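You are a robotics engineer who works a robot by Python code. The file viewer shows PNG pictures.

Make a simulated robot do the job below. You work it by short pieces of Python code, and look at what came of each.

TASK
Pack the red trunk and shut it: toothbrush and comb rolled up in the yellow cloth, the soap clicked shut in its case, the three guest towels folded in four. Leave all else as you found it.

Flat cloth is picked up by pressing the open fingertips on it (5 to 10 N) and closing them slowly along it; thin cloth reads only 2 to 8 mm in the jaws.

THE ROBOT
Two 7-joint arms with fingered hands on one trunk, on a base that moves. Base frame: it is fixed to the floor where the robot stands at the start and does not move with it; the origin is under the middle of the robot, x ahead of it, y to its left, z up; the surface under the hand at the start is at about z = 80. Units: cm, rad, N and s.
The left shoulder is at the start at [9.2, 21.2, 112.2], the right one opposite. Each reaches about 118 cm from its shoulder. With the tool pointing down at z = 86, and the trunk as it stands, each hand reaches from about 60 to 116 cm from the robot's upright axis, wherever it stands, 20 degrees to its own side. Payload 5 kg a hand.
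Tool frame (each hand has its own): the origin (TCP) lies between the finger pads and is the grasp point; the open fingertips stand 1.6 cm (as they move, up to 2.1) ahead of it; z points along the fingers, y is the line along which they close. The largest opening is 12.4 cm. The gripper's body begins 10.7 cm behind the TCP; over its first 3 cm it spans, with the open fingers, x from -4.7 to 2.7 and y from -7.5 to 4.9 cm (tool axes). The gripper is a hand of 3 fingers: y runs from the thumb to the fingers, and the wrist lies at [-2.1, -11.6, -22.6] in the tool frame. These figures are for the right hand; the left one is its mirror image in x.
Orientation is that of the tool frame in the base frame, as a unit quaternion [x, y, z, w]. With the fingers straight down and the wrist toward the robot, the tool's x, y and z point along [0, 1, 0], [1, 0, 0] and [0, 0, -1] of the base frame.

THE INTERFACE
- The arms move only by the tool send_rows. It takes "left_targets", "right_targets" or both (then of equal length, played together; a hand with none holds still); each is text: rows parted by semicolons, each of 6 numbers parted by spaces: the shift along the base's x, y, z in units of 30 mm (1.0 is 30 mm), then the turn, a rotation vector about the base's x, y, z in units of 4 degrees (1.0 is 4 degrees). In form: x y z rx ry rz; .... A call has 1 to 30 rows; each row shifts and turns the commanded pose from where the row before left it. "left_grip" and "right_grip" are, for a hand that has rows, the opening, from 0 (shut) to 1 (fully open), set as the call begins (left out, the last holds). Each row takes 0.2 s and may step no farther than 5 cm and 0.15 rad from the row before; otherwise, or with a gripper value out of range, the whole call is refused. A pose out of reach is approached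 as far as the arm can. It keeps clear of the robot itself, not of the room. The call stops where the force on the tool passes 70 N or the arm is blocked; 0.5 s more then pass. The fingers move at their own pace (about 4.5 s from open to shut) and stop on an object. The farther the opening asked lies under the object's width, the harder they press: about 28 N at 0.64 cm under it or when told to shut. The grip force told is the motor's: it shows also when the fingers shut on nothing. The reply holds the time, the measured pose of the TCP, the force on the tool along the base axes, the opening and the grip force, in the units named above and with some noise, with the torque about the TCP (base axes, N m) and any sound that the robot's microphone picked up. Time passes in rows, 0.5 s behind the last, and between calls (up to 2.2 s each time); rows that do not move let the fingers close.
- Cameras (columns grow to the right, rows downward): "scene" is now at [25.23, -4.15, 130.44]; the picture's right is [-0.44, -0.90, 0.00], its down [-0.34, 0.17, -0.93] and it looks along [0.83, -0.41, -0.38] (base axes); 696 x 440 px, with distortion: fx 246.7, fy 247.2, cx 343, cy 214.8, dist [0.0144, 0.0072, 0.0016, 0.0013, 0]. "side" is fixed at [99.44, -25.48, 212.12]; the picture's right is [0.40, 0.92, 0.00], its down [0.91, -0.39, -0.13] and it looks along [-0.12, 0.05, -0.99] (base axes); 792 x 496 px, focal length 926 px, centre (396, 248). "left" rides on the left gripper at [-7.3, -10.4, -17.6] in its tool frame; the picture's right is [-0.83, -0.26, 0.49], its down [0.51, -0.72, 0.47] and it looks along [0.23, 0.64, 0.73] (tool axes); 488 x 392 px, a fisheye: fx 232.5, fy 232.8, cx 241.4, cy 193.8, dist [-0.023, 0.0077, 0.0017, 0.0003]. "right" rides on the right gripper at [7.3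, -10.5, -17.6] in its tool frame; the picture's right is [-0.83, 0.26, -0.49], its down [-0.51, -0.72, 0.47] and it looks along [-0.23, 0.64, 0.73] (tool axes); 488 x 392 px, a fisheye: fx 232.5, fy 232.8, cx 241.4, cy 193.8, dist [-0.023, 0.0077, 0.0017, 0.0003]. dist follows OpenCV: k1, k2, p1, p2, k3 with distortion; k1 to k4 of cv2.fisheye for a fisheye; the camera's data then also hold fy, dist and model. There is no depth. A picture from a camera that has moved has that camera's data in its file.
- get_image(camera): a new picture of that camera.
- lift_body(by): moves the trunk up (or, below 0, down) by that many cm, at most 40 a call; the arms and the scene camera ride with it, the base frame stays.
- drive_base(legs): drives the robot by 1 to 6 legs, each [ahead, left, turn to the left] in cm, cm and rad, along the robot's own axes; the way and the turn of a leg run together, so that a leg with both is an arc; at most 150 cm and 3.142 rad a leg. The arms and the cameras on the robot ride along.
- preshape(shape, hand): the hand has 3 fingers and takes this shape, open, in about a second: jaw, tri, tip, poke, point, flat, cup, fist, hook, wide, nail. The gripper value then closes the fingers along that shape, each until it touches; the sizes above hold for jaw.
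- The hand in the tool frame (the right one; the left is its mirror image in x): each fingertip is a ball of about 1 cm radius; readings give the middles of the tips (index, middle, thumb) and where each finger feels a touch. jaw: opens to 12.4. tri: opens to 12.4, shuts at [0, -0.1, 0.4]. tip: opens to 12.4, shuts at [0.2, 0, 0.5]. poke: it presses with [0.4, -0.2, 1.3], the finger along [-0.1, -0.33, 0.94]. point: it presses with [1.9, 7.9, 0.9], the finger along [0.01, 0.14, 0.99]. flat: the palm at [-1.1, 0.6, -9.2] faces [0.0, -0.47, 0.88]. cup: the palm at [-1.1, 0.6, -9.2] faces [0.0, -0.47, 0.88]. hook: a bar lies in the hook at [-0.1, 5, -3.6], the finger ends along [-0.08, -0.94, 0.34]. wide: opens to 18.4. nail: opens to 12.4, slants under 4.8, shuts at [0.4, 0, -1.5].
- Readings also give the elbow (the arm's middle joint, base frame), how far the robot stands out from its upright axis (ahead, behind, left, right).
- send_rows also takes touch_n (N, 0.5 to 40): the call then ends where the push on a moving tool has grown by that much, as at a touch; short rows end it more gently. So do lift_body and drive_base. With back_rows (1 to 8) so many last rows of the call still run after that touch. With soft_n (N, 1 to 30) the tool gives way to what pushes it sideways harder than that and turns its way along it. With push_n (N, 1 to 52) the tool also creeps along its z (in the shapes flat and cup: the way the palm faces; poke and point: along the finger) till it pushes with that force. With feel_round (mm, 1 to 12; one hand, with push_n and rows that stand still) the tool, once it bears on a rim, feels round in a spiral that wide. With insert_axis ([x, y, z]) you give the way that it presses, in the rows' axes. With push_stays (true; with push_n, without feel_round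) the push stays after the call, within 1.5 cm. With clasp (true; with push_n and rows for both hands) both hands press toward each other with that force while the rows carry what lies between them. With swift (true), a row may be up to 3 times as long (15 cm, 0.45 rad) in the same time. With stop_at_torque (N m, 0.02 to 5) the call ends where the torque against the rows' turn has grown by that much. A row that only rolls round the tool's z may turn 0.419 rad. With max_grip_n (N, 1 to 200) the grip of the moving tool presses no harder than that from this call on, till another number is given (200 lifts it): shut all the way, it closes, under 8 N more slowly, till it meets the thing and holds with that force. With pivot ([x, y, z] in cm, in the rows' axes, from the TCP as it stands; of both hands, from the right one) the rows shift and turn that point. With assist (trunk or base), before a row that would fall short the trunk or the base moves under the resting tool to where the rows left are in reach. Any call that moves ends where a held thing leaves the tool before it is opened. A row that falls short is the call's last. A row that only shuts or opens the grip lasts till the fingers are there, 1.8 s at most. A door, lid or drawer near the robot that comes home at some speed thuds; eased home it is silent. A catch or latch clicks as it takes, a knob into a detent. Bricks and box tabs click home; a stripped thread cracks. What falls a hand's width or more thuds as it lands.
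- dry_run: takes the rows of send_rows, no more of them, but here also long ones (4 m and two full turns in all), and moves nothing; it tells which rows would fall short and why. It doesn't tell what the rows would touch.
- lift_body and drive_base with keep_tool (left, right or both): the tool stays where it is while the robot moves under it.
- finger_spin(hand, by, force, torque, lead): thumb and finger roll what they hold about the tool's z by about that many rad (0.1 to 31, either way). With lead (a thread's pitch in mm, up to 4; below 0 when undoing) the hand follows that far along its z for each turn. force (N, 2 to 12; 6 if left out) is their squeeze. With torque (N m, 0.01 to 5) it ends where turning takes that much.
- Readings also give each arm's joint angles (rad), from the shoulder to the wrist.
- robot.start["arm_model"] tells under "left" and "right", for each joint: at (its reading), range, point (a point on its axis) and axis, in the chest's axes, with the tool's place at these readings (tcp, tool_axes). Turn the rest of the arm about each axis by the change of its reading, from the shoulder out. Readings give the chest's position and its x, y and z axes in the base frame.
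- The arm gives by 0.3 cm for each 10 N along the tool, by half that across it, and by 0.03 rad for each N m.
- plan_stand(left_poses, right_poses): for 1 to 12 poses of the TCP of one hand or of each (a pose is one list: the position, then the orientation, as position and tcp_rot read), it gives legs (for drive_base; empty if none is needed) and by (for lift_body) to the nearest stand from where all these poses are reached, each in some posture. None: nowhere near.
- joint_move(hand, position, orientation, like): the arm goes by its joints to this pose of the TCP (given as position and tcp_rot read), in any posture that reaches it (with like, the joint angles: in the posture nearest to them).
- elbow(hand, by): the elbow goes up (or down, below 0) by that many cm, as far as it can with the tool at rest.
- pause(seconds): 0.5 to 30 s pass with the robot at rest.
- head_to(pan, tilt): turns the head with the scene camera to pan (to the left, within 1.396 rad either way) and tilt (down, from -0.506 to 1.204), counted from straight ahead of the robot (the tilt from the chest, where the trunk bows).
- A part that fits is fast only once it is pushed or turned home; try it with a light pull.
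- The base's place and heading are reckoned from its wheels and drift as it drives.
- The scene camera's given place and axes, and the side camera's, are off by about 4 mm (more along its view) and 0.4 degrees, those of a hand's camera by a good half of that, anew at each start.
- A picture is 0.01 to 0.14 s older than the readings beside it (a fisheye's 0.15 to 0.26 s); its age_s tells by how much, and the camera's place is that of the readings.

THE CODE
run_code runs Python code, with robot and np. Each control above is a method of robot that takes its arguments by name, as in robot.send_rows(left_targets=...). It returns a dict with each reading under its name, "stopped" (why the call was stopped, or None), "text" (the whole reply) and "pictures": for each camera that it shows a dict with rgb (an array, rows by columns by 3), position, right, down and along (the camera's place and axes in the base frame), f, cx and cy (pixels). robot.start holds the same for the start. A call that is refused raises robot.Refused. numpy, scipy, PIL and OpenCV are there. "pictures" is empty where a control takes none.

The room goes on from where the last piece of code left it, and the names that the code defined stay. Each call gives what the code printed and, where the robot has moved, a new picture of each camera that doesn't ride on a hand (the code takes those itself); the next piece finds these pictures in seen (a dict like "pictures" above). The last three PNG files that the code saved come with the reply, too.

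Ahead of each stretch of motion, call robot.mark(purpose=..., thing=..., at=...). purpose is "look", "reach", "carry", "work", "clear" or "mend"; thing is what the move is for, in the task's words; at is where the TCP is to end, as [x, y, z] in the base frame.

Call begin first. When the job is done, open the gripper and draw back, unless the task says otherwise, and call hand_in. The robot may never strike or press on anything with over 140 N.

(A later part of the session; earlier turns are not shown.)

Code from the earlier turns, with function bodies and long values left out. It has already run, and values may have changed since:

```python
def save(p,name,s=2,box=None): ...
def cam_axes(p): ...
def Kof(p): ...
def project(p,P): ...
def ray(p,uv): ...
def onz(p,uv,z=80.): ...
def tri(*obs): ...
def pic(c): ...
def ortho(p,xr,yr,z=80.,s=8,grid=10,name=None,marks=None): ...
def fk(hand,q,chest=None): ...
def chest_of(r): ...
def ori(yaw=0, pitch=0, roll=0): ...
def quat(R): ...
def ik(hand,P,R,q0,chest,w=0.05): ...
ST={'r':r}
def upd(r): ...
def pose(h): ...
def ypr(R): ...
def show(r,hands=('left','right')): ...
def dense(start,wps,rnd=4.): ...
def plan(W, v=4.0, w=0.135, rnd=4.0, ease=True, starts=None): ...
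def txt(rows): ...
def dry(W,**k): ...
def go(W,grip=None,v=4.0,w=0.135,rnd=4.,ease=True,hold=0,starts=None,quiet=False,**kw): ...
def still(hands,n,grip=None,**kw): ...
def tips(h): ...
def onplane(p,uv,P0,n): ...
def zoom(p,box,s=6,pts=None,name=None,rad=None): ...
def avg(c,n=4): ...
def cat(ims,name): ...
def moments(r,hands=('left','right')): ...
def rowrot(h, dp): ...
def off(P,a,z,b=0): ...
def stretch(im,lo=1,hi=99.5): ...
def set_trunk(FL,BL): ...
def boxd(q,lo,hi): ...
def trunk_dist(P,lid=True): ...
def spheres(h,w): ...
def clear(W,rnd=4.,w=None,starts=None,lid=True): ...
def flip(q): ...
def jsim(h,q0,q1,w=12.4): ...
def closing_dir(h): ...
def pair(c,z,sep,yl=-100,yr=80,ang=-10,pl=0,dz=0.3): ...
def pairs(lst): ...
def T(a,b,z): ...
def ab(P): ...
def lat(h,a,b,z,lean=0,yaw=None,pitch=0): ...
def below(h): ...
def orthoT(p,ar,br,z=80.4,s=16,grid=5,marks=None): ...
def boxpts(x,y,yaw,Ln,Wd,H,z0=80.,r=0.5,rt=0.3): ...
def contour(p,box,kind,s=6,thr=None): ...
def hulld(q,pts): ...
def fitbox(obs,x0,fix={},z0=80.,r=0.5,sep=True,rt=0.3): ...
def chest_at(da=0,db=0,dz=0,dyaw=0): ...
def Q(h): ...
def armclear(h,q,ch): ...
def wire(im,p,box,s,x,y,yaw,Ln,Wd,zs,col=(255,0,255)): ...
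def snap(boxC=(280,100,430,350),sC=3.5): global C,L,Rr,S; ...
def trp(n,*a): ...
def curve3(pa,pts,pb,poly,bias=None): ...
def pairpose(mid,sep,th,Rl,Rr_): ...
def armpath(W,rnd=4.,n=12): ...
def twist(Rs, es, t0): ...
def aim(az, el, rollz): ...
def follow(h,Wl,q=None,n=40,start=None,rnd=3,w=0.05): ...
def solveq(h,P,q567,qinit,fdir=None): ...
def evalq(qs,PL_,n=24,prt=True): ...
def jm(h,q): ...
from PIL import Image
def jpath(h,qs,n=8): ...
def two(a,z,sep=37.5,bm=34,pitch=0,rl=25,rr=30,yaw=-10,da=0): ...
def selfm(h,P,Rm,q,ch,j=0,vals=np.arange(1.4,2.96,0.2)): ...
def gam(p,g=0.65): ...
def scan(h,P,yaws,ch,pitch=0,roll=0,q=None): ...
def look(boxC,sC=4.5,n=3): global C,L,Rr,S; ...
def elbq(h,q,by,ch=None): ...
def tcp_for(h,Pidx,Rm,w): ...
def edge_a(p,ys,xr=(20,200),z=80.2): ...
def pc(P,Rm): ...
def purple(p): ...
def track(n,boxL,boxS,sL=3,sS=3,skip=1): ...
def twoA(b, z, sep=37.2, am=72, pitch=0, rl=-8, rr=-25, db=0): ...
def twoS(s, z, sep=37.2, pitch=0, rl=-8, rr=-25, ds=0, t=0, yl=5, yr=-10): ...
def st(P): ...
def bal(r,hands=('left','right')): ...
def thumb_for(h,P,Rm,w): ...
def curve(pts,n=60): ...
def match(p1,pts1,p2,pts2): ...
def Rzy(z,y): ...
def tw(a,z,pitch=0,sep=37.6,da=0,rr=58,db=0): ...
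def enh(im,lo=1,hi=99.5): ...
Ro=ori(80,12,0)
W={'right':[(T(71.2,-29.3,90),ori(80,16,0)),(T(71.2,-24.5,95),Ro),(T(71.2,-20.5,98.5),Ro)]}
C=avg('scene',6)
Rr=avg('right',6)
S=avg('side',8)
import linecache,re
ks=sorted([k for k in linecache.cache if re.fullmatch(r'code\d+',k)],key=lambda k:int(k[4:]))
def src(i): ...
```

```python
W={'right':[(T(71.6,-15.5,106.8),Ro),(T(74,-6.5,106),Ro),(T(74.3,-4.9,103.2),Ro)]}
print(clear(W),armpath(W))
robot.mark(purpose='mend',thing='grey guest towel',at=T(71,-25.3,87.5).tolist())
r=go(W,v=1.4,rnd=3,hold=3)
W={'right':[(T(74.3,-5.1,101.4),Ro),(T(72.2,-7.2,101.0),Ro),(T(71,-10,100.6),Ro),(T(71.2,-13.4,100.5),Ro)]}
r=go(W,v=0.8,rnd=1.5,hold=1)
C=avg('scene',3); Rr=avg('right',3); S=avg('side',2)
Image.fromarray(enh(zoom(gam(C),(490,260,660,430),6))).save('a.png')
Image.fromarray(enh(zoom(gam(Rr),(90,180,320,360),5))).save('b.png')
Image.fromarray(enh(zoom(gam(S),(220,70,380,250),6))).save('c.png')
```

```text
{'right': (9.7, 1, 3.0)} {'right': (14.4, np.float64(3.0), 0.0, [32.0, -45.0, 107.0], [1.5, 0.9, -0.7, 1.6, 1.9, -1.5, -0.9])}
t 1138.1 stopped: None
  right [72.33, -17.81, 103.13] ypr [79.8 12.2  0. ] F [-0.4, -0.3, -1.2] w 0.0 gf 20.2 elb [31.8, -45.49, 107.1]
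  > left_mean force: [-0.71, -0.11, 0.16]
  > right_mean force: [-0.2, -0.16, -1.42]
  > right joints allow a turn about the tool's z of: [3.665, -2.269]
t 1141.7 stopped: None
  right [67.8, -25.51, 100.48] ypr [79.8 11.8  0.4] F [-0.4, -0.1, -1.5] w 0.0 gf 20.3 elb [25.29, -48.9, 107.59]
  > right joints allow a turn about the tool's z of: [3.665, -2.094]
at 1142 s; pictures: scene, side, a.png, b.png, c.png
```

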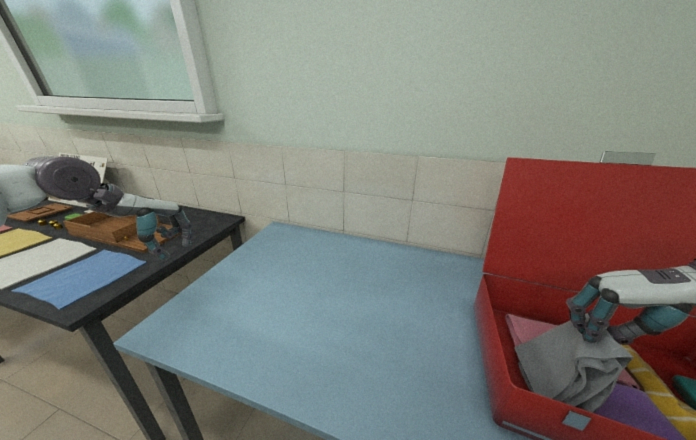

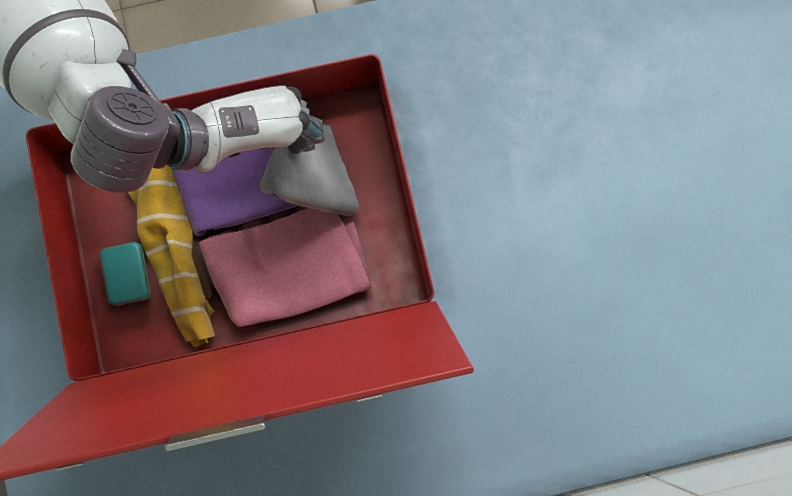

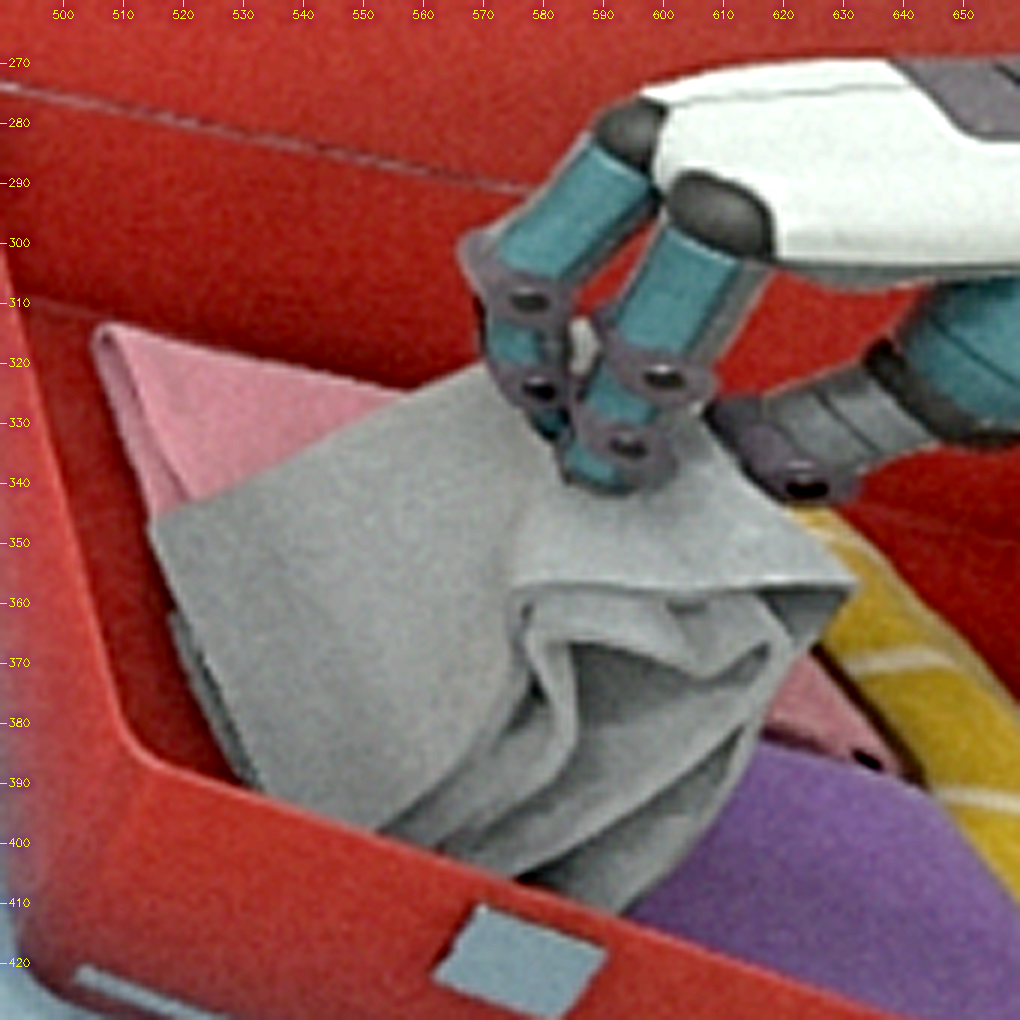

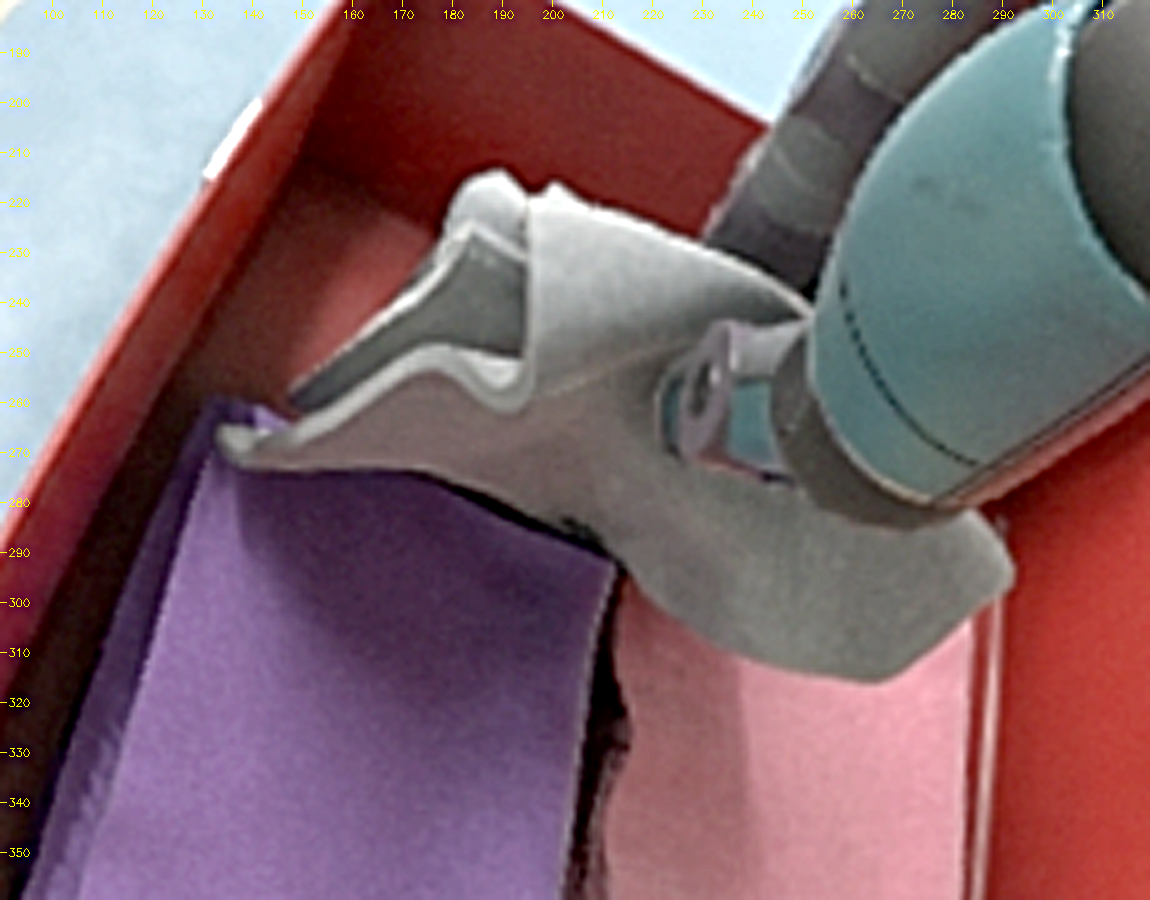

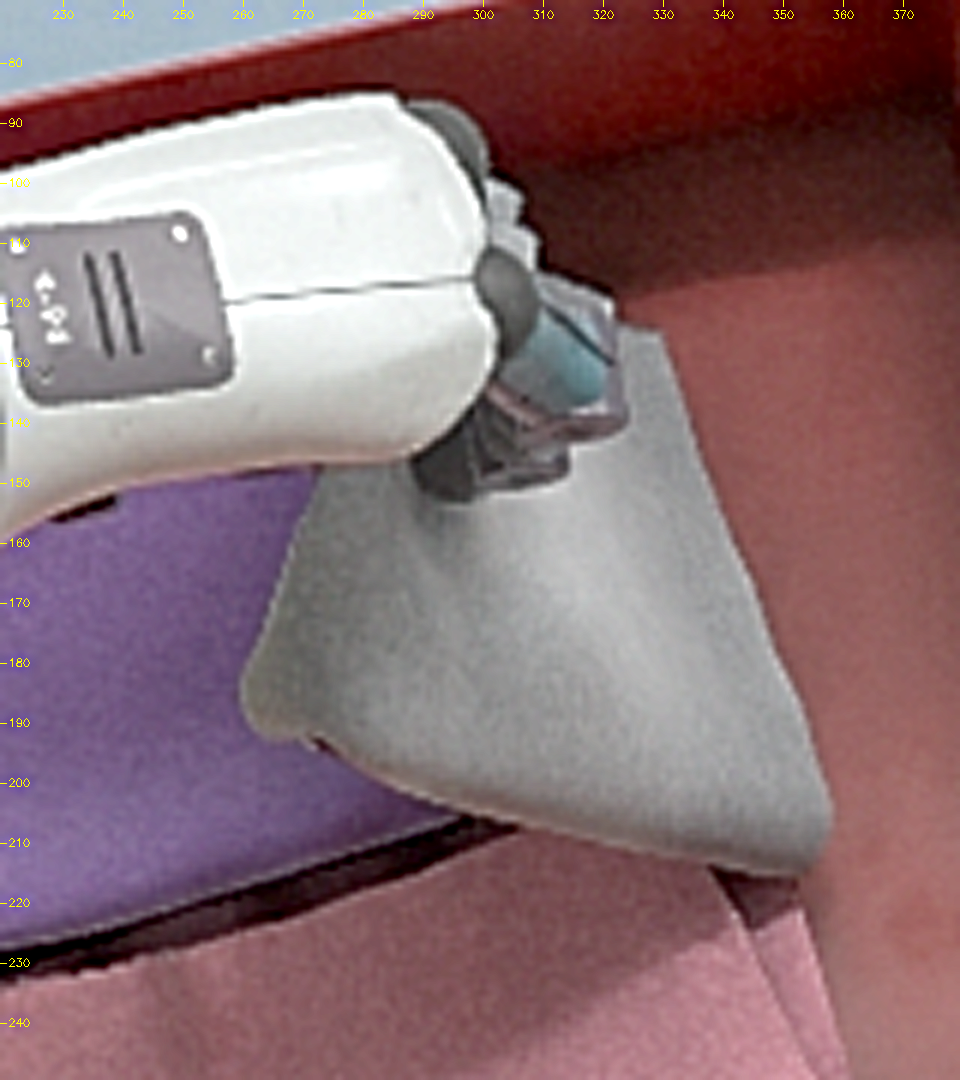

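```python
W={'right':[(T(71.2,-16,99.7),Ro),(T(71.1,-18.4,97.3),Ro),(T(71,-21,95.2),Ro),(T(71,-23.7,91.6),ori(80,15,0)),(T(71,-25.6,87.6),ori(80,18,0))]}
print(clear(W),armpath(W))
robot.mark(purpose='carry',thing='grey guest towel',at=T(71,-25.6,87.6).tolist())
r=go(W,v=1.0,rnd=2,hold=1)
C=avg('scene',3); Rr=avg('right',3); S=avg('side',3)
Image.fromarray(enh(zoom(gam(C),(495,310,665,440),6))).save('a.png')
Image.fromarray(enh(zoom(gam(Rr),(120,130,340,340),5))).save('b.png')
Image.fromarray(enh(orthoT(S,(60,85),(-38,-4),z=84,s=30,grid=5))).save('c.png')
```

```text
{'right': (6.7, 14, 5.0)} {'right': (5.6, np.float64(5.0), 0.0, [21.0, -49.0, 105.0], [1.2, 1.1, -0.6, 1.3, 2.1, -1.5, -1.5])}
t 1146.8 stopped: None
  right [65.49, -37.55, 87.62] ypr [79.9 17.7 -0.2] F [-0.5, -0.4, -0.5] w 0.0 gf 19.7 elb [20.5, -49.49, 105.01]
  > right joints allow a turn about the tool's z of: [4.014, -1.745]
at 1147 s; pictures: scene, side, a.png, b.png, c.png
```

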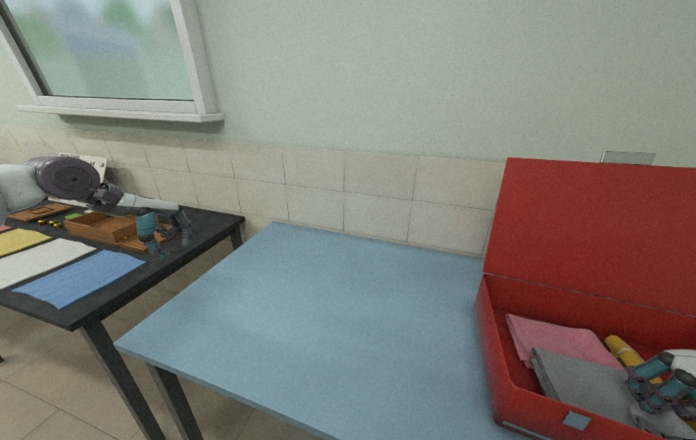

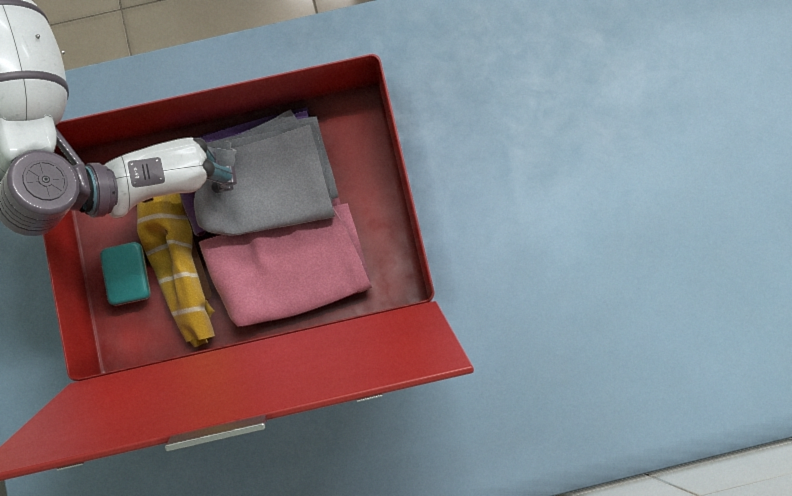

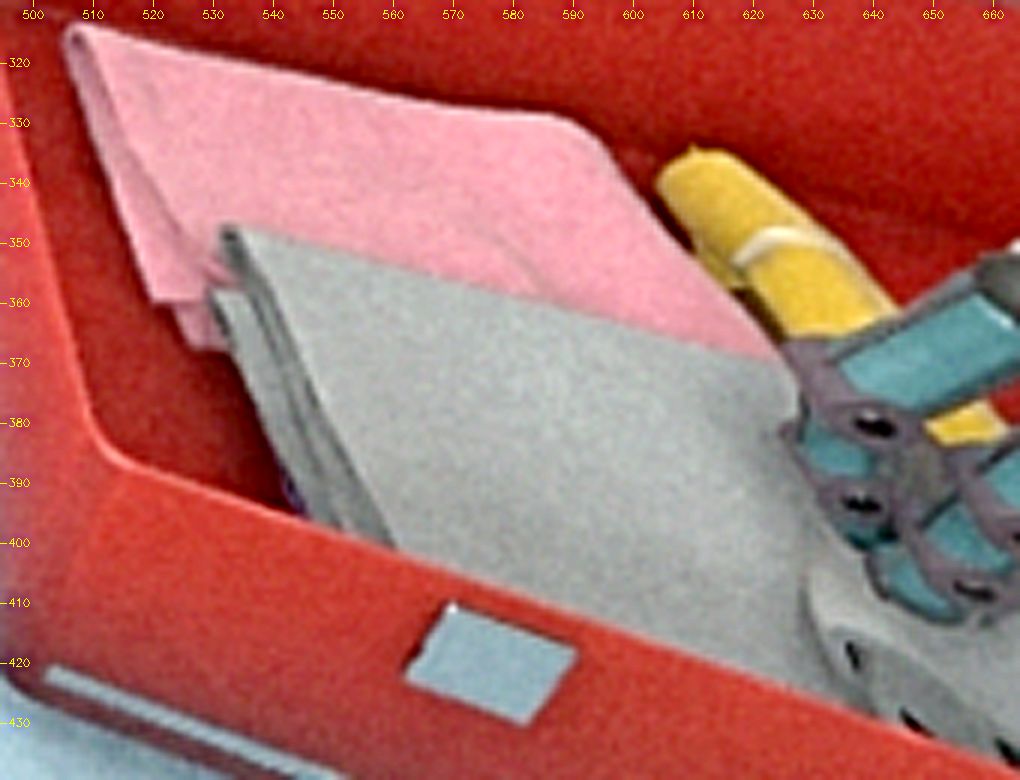

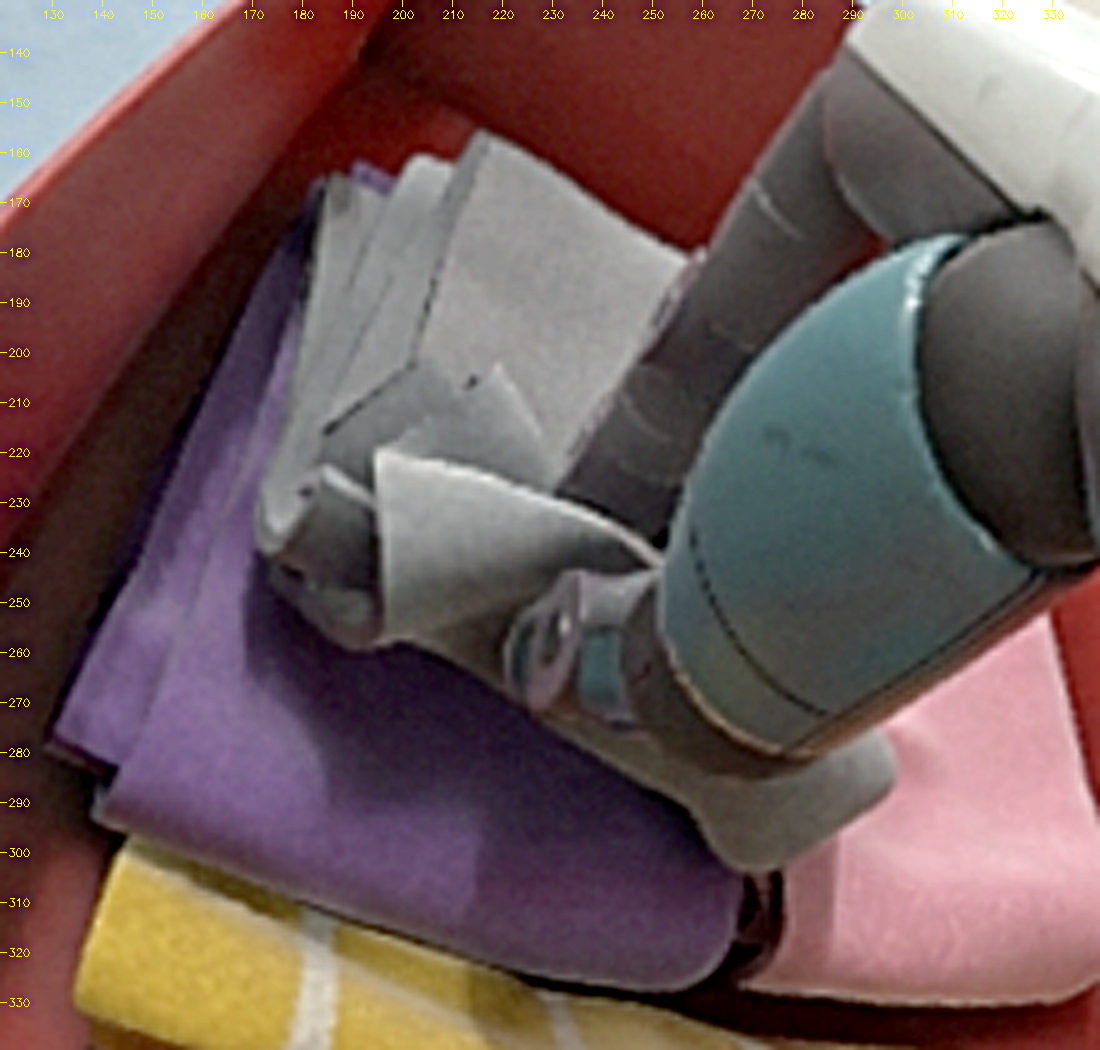

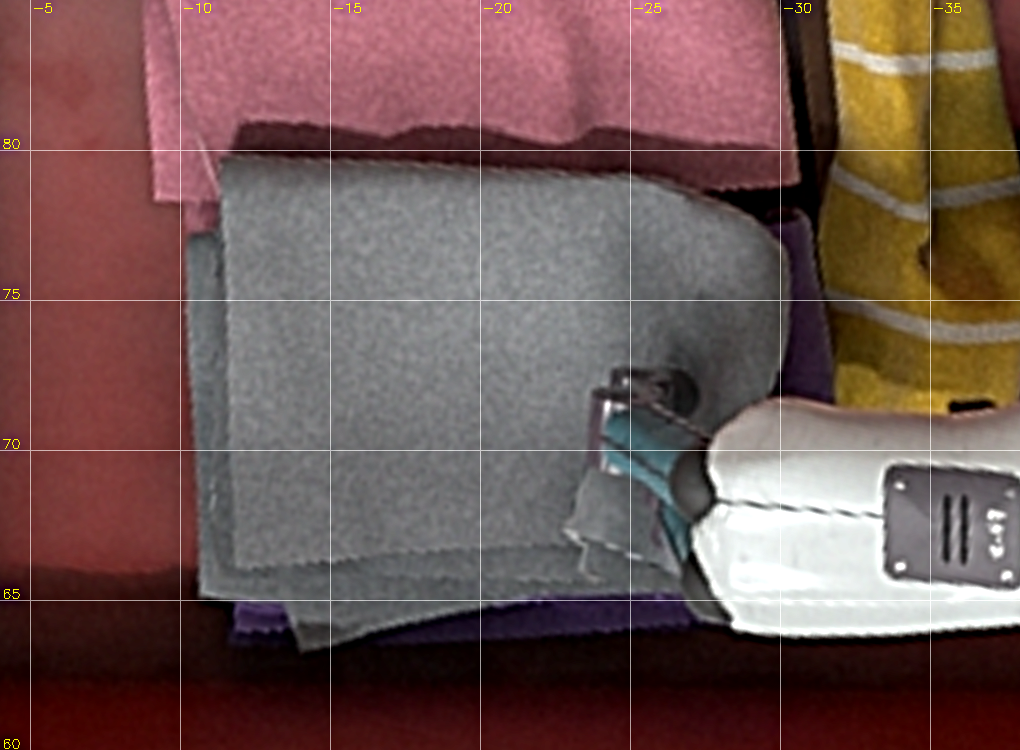

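```python
robot.mark(purpose='clear',thing='grey guest towel',at=T(73,-27,98).tolist())
r=go({'right':[(T(71,-25.6,86.8),ori(80,11,0))]},grip={'right':4.5},v=1,w=0.05,hold=7)
W={'right':[(T(71,-25.6,94),ori(80,10,0)),(T(73,-27,98),ori(80,8,0))]}
print(clear(W,w=4.5))
r=go(W,v=2,rnd=2,hold=1)
C=avg('scene',3); Rr=avg('right',4); S=avg('side',4)
Image.fromarray(enh(zoom(gam(C),(505,300,696,440),5))).save('a.png')
Image.fromarray(enh(zoom(gam(Rr),(70,150,370,392),4))).save('b.png')
Image.fromarray(enh(orthoT(S,(60,96),(-48,-4),z=84,s=24,grid=5))).save('c.png')
```

```text
t 1148.9 stopped: None
  right [65.52, -37.55, 86.84] ypr [79.9 11.1 -0.2] F [-0.4, -0.2, -0.7] w 4.55 gf 0.1 elb [20.72, -49.7, 105.62]
  > left_mean force: [-0.63, 0.17, 0.22]
  > right_mean force: [-0.3, -0.29, -0.7]
  > right joints allow a turn about the tool's z of: [4.014, -1.745]
{'right': (6.7, 9, 0.0)}
t 1150.9 stopped: None
  right [67.11, -39.29, 97.9] ypr [80.5  8.5 -0.1] F [-0.3, 0.1, -1.1] w 4.55 gf 0.0 elb [23.6, -50.02, 109.21]
  > right joints allow a turn about the tool's z of: [4.014, -1.745]
at 1151 s; pictures: scene, side, a.png, b.png, c.png
```

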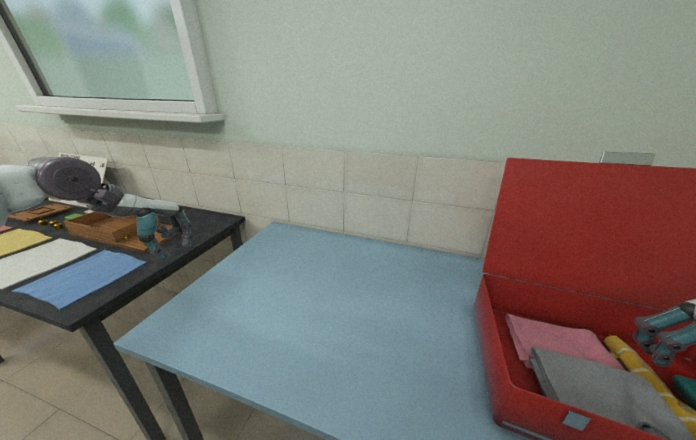

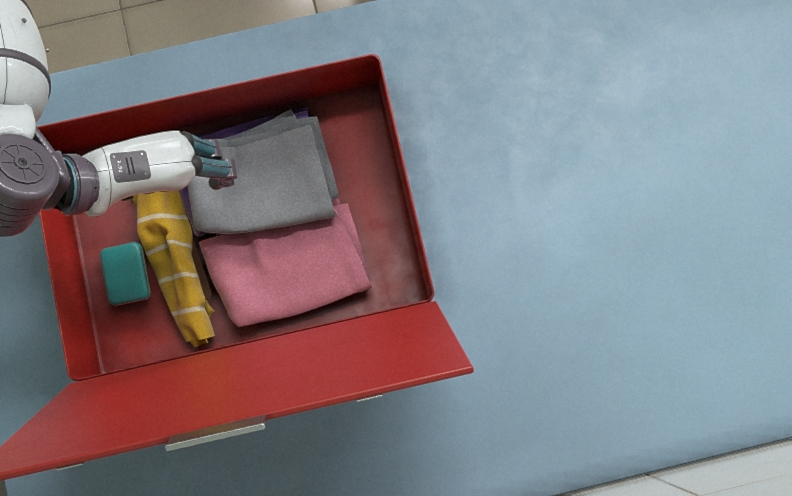

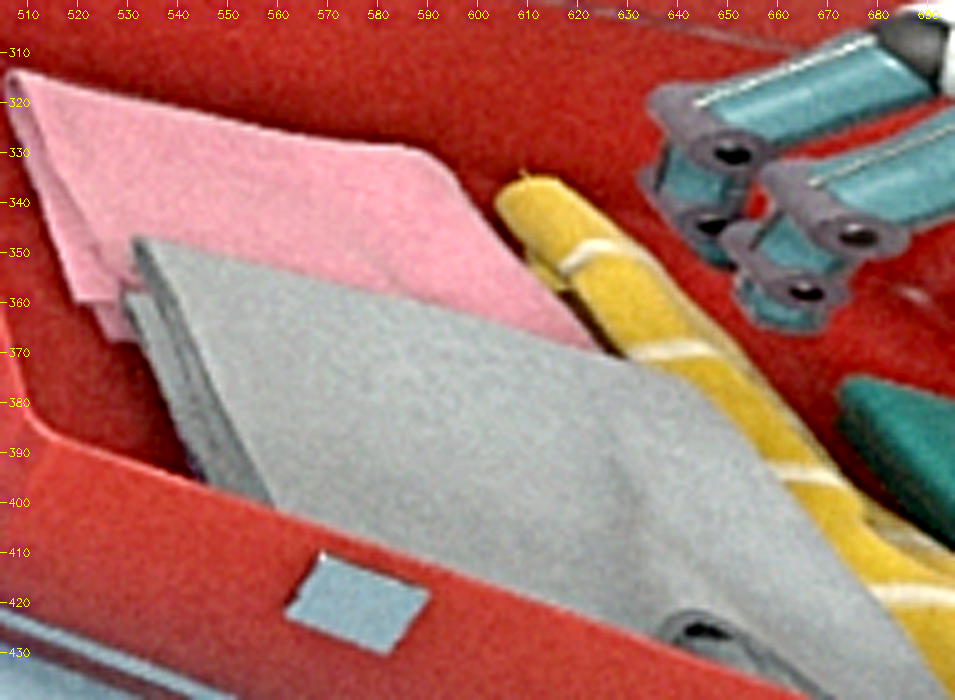

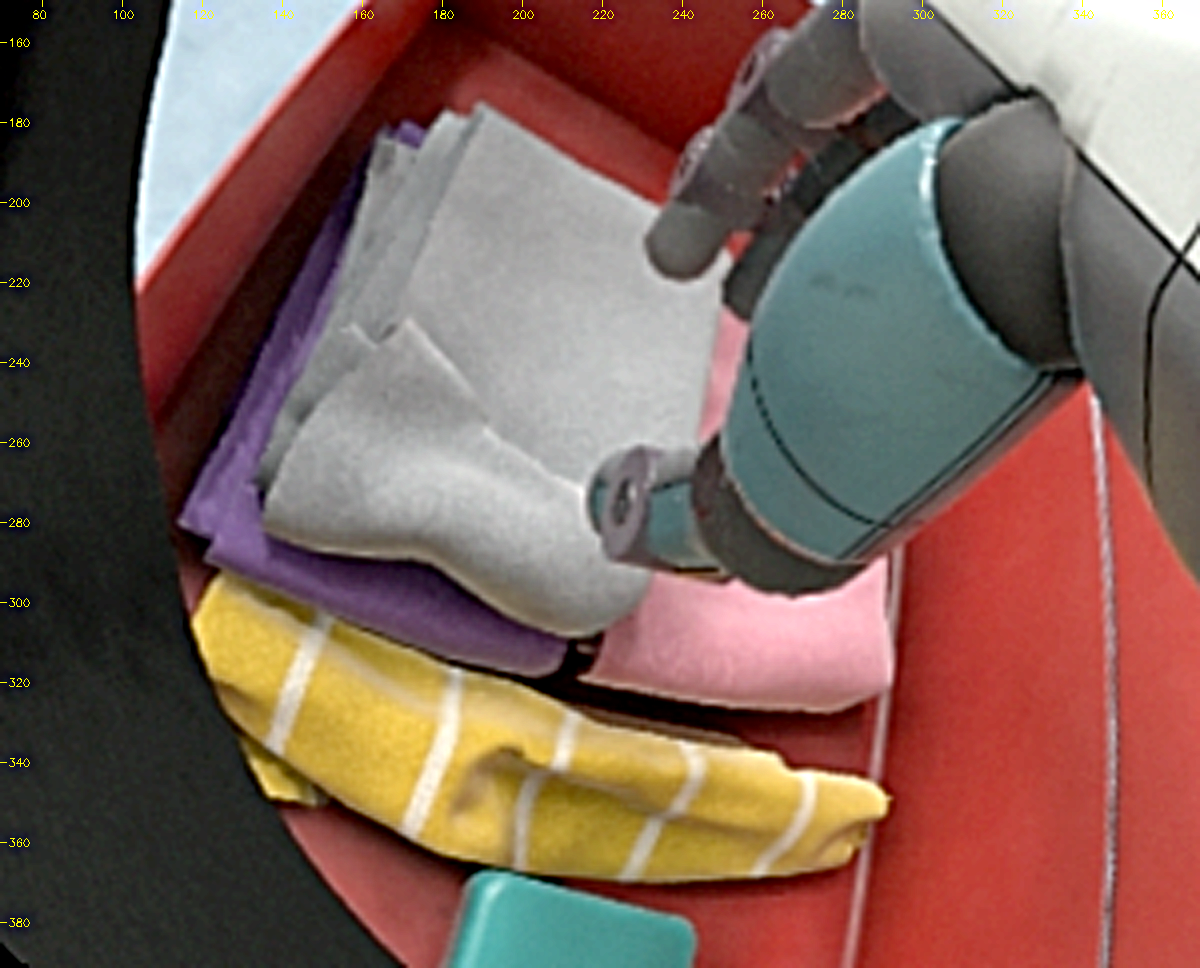

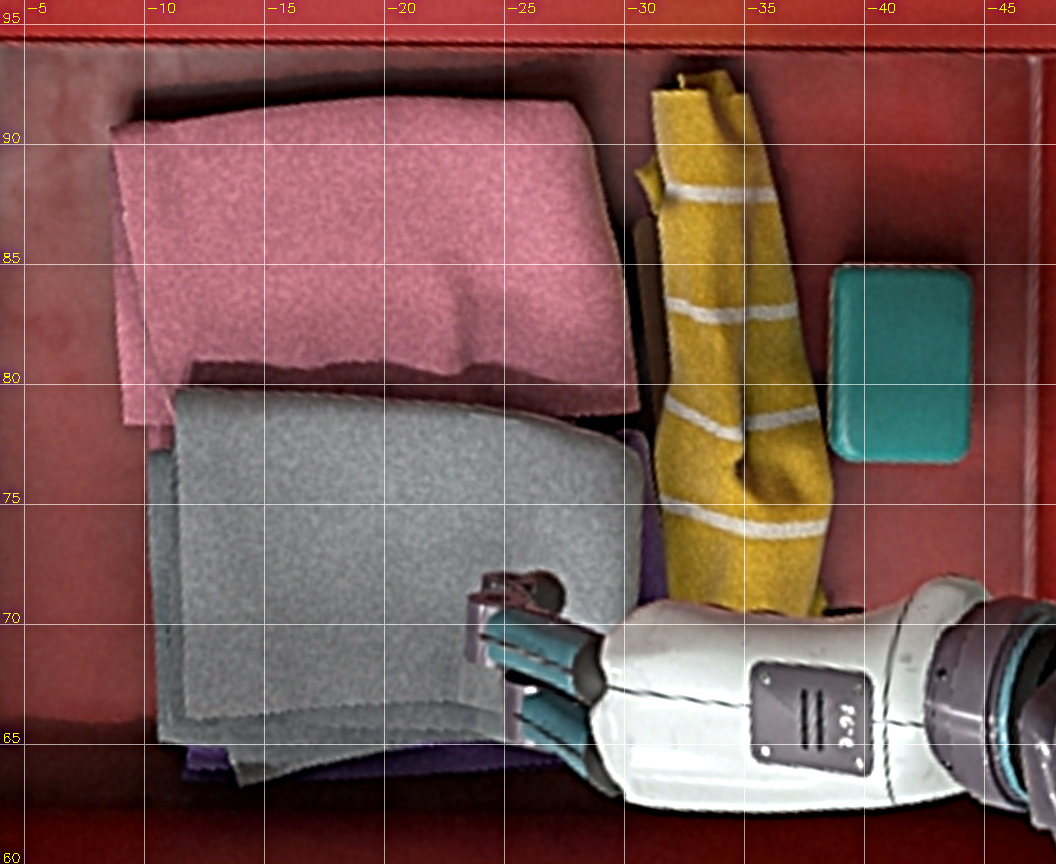

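```python
Rr=avg('right',10); S=avg('side',10)
Image.fromarray(zoom(gam(Rr),(160,310,280,380),10)).save('b.png')
Image.fromarray(zoom(gam(S),(135,205,215,275),12)).save('c.png')
trp('dent dark',(Rr,(197,338)),(S,(166,232)))
trp('comb end',(Rr,(258,336)),(S,(209,299)))
trp('yellow tip',(Rr,(264,338)),(S,(214,310.5)))
trp('soap NL',(Rr,(190,368)),(S,(138,243)))
print(ST['r']['right_joint angles'],ST['r']['left_joint angles'],ST['r']['chest position'],ST['r']['trunk travel left (down, up)'])
```

```text
dent dark [ 76.4 -34.4] 84.3 [0.33 0.33]
comb end [ 86.7 -30.7] 82.5 [0.43 0.43]
yellow tip [ 88.4 -30.5] 81.8 [0.4 0.4]
soap NL [ 76.9 -38.7] 83.5 [0.33 0.33]
[1.37, 1.07, -0.621, 1.386, 1.979, -1.635, -1.297] [1.323, 1.674, -0.829, 1.761, 1.726, -0.904, 0.094] [9.59, 14.67, 123.68] [-42.2, 14.2]
at 1151 s; pictures: b.png, c.png
```

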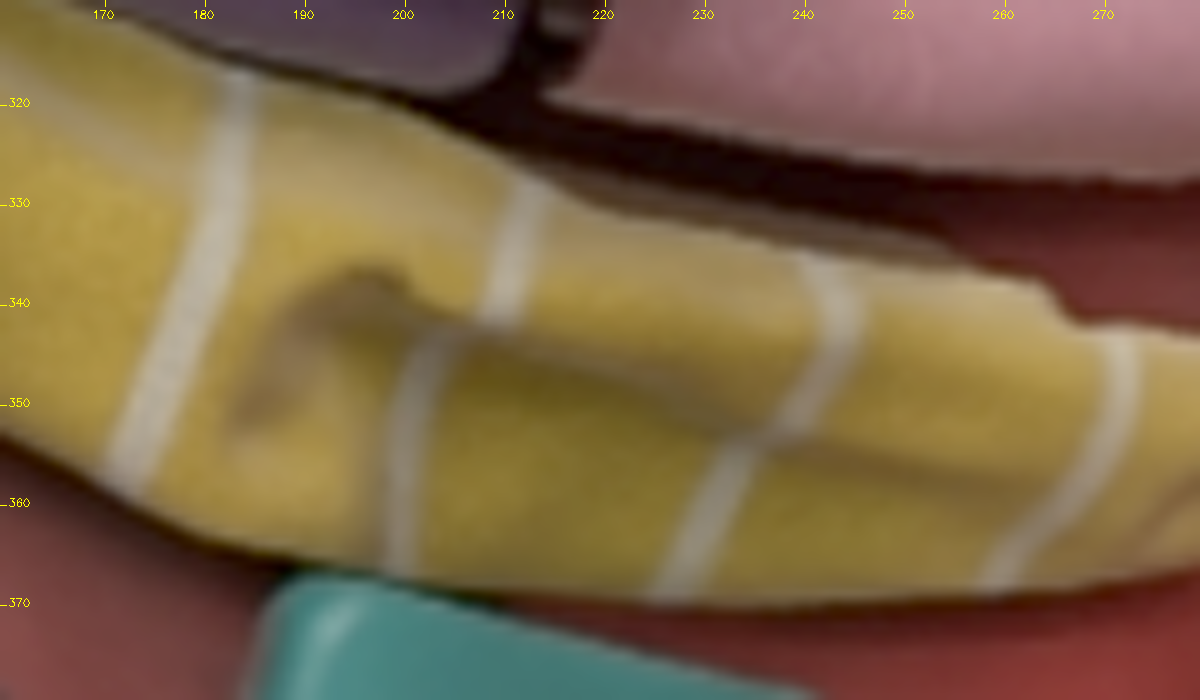

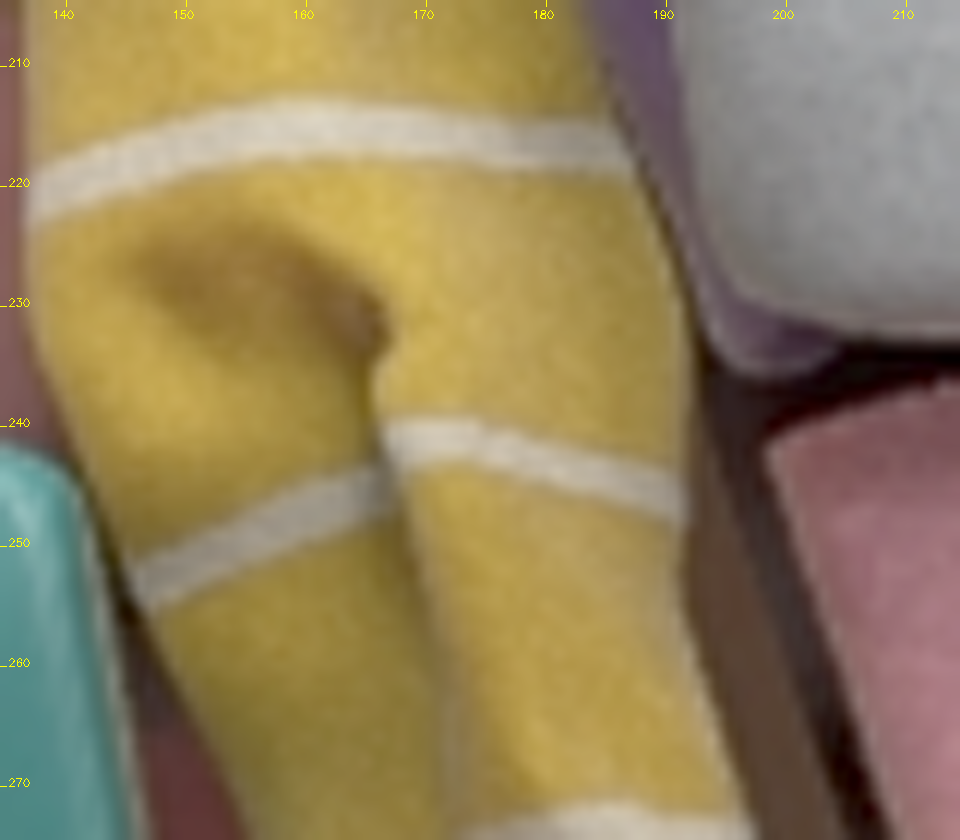

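```python
Rg=ori(80,0,0)
W={'right':[(T(74.4,-33,94),ori(80,3,0)),(T(74.4,-35.3,87.5),Rg)]}
print(clear(W,w=5.2),armpath(W))
W2={'right':W['right']+[(T(74.4,-35.3,82.3),Rg)]}
print(clear(W2,w=5.2),armpath(W2)); dry(W2)
robot.mark(purpose='mend',thing='yellow cloth roll',at=T(74.4,-35.3,82.5).tolist())
r=go(W,grip={'right':5.2},v=2,rnd=3,hold=1)
r=upd(robot.head_to(pan=-0.3,tilt=0.7))
Rr=avg('right',4); S=avg('side',3); C=avg('scene',3)
tp=tips('right'); print([ (ab(x),round(x[2],1)) for x in tp])
cat([orthoT(Rr,(62,92),(-47,-24),z=83,s=26,marks=[ab(x) for x in tp]),orthoT(Rr,(62,92),(-47,-24),z=80.6,s=26,marks=[ab(x) for x in tp])],'a.png')
Image.fromarray(enh(zoom(gam(Rr),(100,130,400,380),4))).save('b.png')
```

```text
{'right': (4.7, 10, 2.0)} {'right': (9.5, np.float64(2.0), 0.0, [24.0, -49.0, 108.0], [1.3, 1.0, -0.7, 1.2, 1.8, -1.6, -1.5])}
{'right': (3.2, 9, 3.0)} {'right': (5.2, np.float64(3.0), 0.0, [24.0, -49.0, 106.0], [1.3, 1.0, -0.7, 1.2, 1.8, -1.6, -1.6])}
7 rows: every row is in reach
right fingertips at the last pose, as now bent (base frame): [[67.0, -44.4, 81.8], [69.3, -44.7, 81.8], [66.6, -51.0, 82.1]]
t 1153.3 stopped: None
  right [67.18, -47.69, 87.54] ypr [79.9 -0.1 -0. ] F [-0.2, 0.0, -0.7] w 5.02 gf 0.1 elb [24.19, -49.31, 107.69]
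  > right joints allow a turn about the tool's z of: [4.189, -1.571]
[(array([ 73.6, -31.8]), np.float64(87.1)), (array([ 76.1, -31.8]), np.float64(87.0)), (array([ 74.5, -38.9]), np.float64(87.3))]
at 1155 s; pictures: scene, side, a.png, b.png
```

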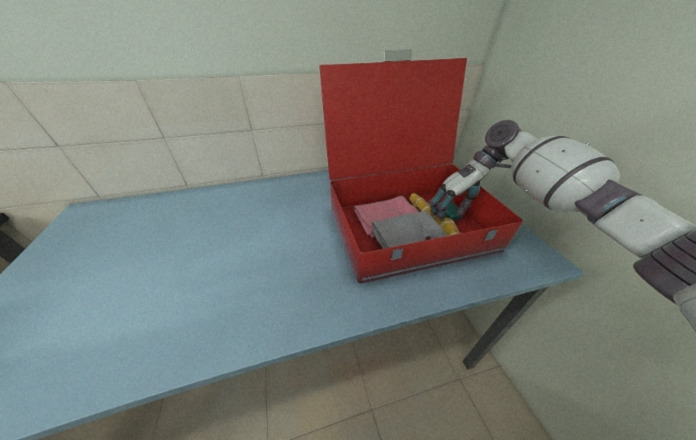

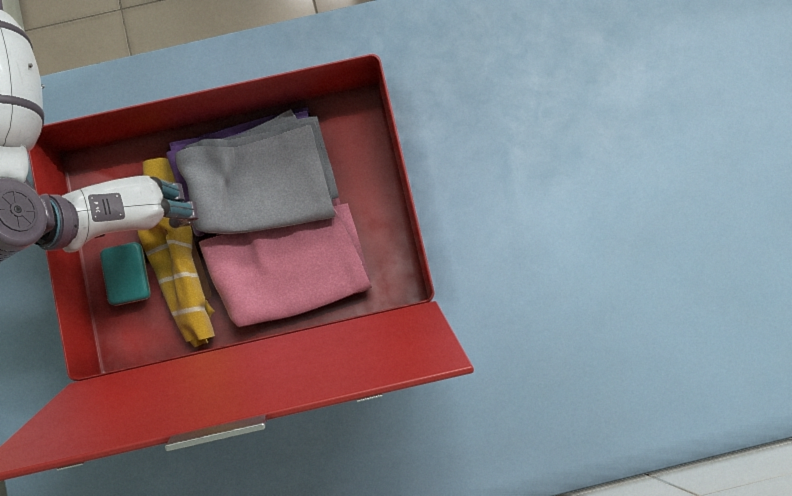

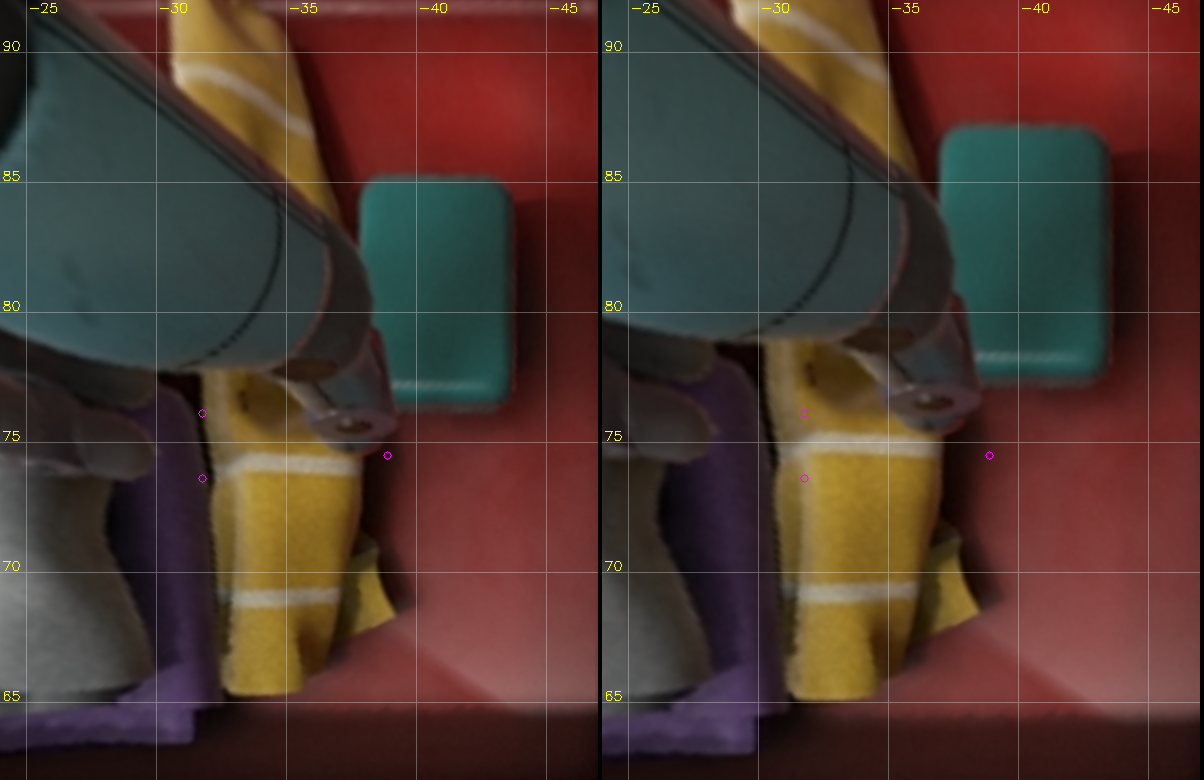

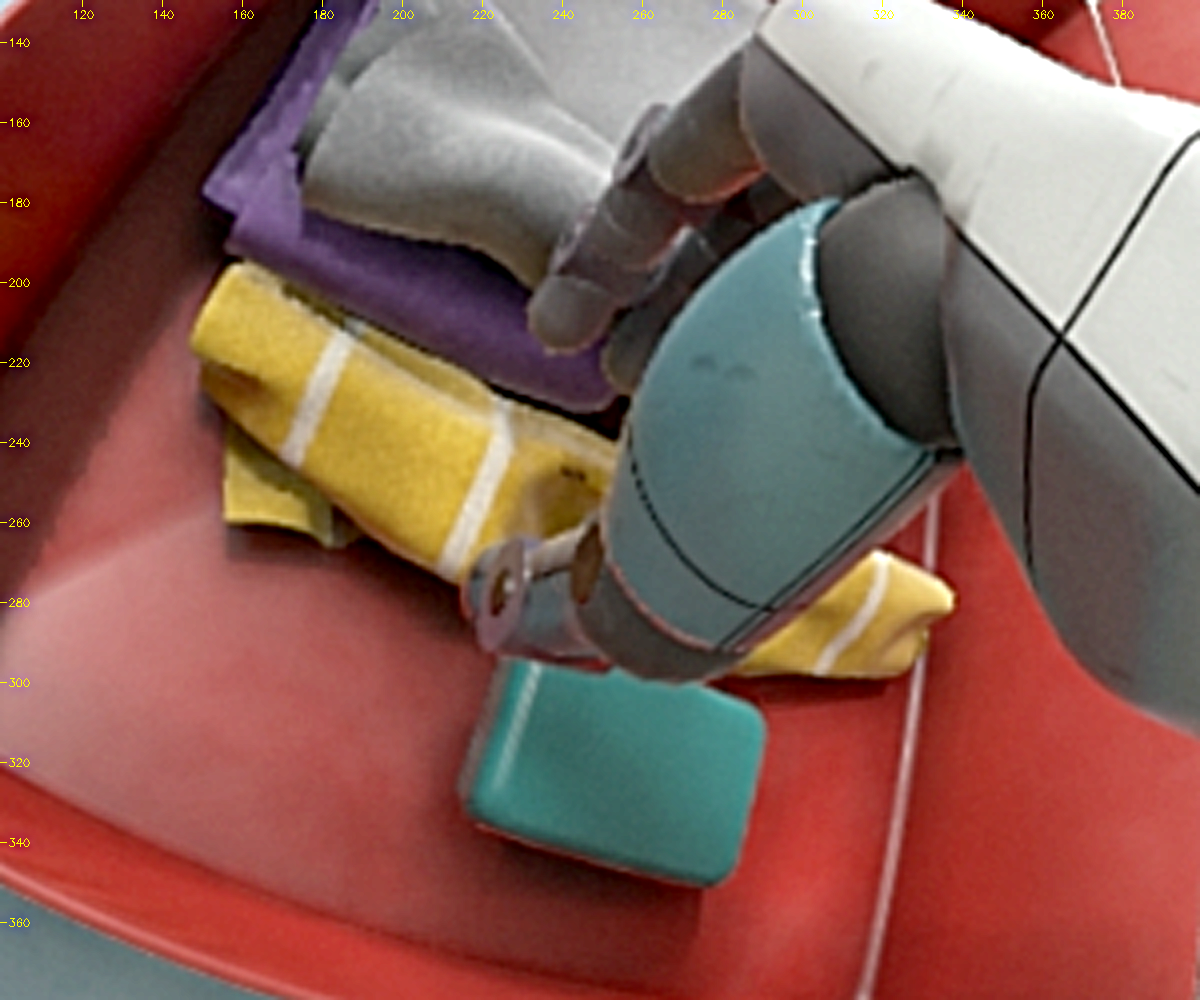

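```python
W={'right':[(T(74.3,-35.65,85.5),Rg),(T(74.3,-35.65,82.3),Rg)]}
r=go(W,grip={'right':4.6},v=0.6,rnd=1,touch_n=3)
Rr=pic('right'); a=zoom(gam(Rr),(120,150,370,370),3)
r=still(('right',),12,grip={'right':0},max_grip_n=4)
print(r['right_fingertips'])
Rr=avg('right',2); S=avg('side',3)
cat([a,zoom(gam(Rr),(120,150,370,370),3)],'b.png')
Image.fromarray(zoom(gam(S),(100,130,260,360),4)).save('c.png')
```

```text
t 1157.3 stopped: stopped in row 10 (right hand): the force on the tool changed by as much as was asked; the commanded pose now lies on the row's line, as far along as the tool got
  right [66.99, -47.96, 83.6] ypr [79.9 -0.1 -0. ] F [-0.3, -0.1, -0.4] w 4.7 gf 0.0 elb [24.09, -48.99, 106.7]
  > right joints allow a turn about the tool's z of: [4.189, -1.571]
  > stopped in row 10 (right hand): the force on the tool changed by as much as was asked; the commanded pose now lies on the row's line, as far along as the tool got
t 1161.7 stopped: None
  right [66.97, -47.94, 83.74] ypr [79.9 -0.1 -0. ] F [-0.4, 0.0, 1.8] w 0.0 gf 3.9 elb [24.09, -48.99, 106.7]
  > left_mean force: [-0.45, 0.15, 0.42]
  > right_mean force: [-0.26, -0.11, 1.04]
  > right_touch: [-, [-2.08, 1.15, 1.46], -]
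  > right joints allow a turn about the tool's z of: [4.189, -1.571]
[[0.81, 0.59, 0.56], [-1.45, 1.6, 0.39], [-0.07, -1.25, 0.39]]
at 1162 s; pictures: scene, side, b.png, c.png
```

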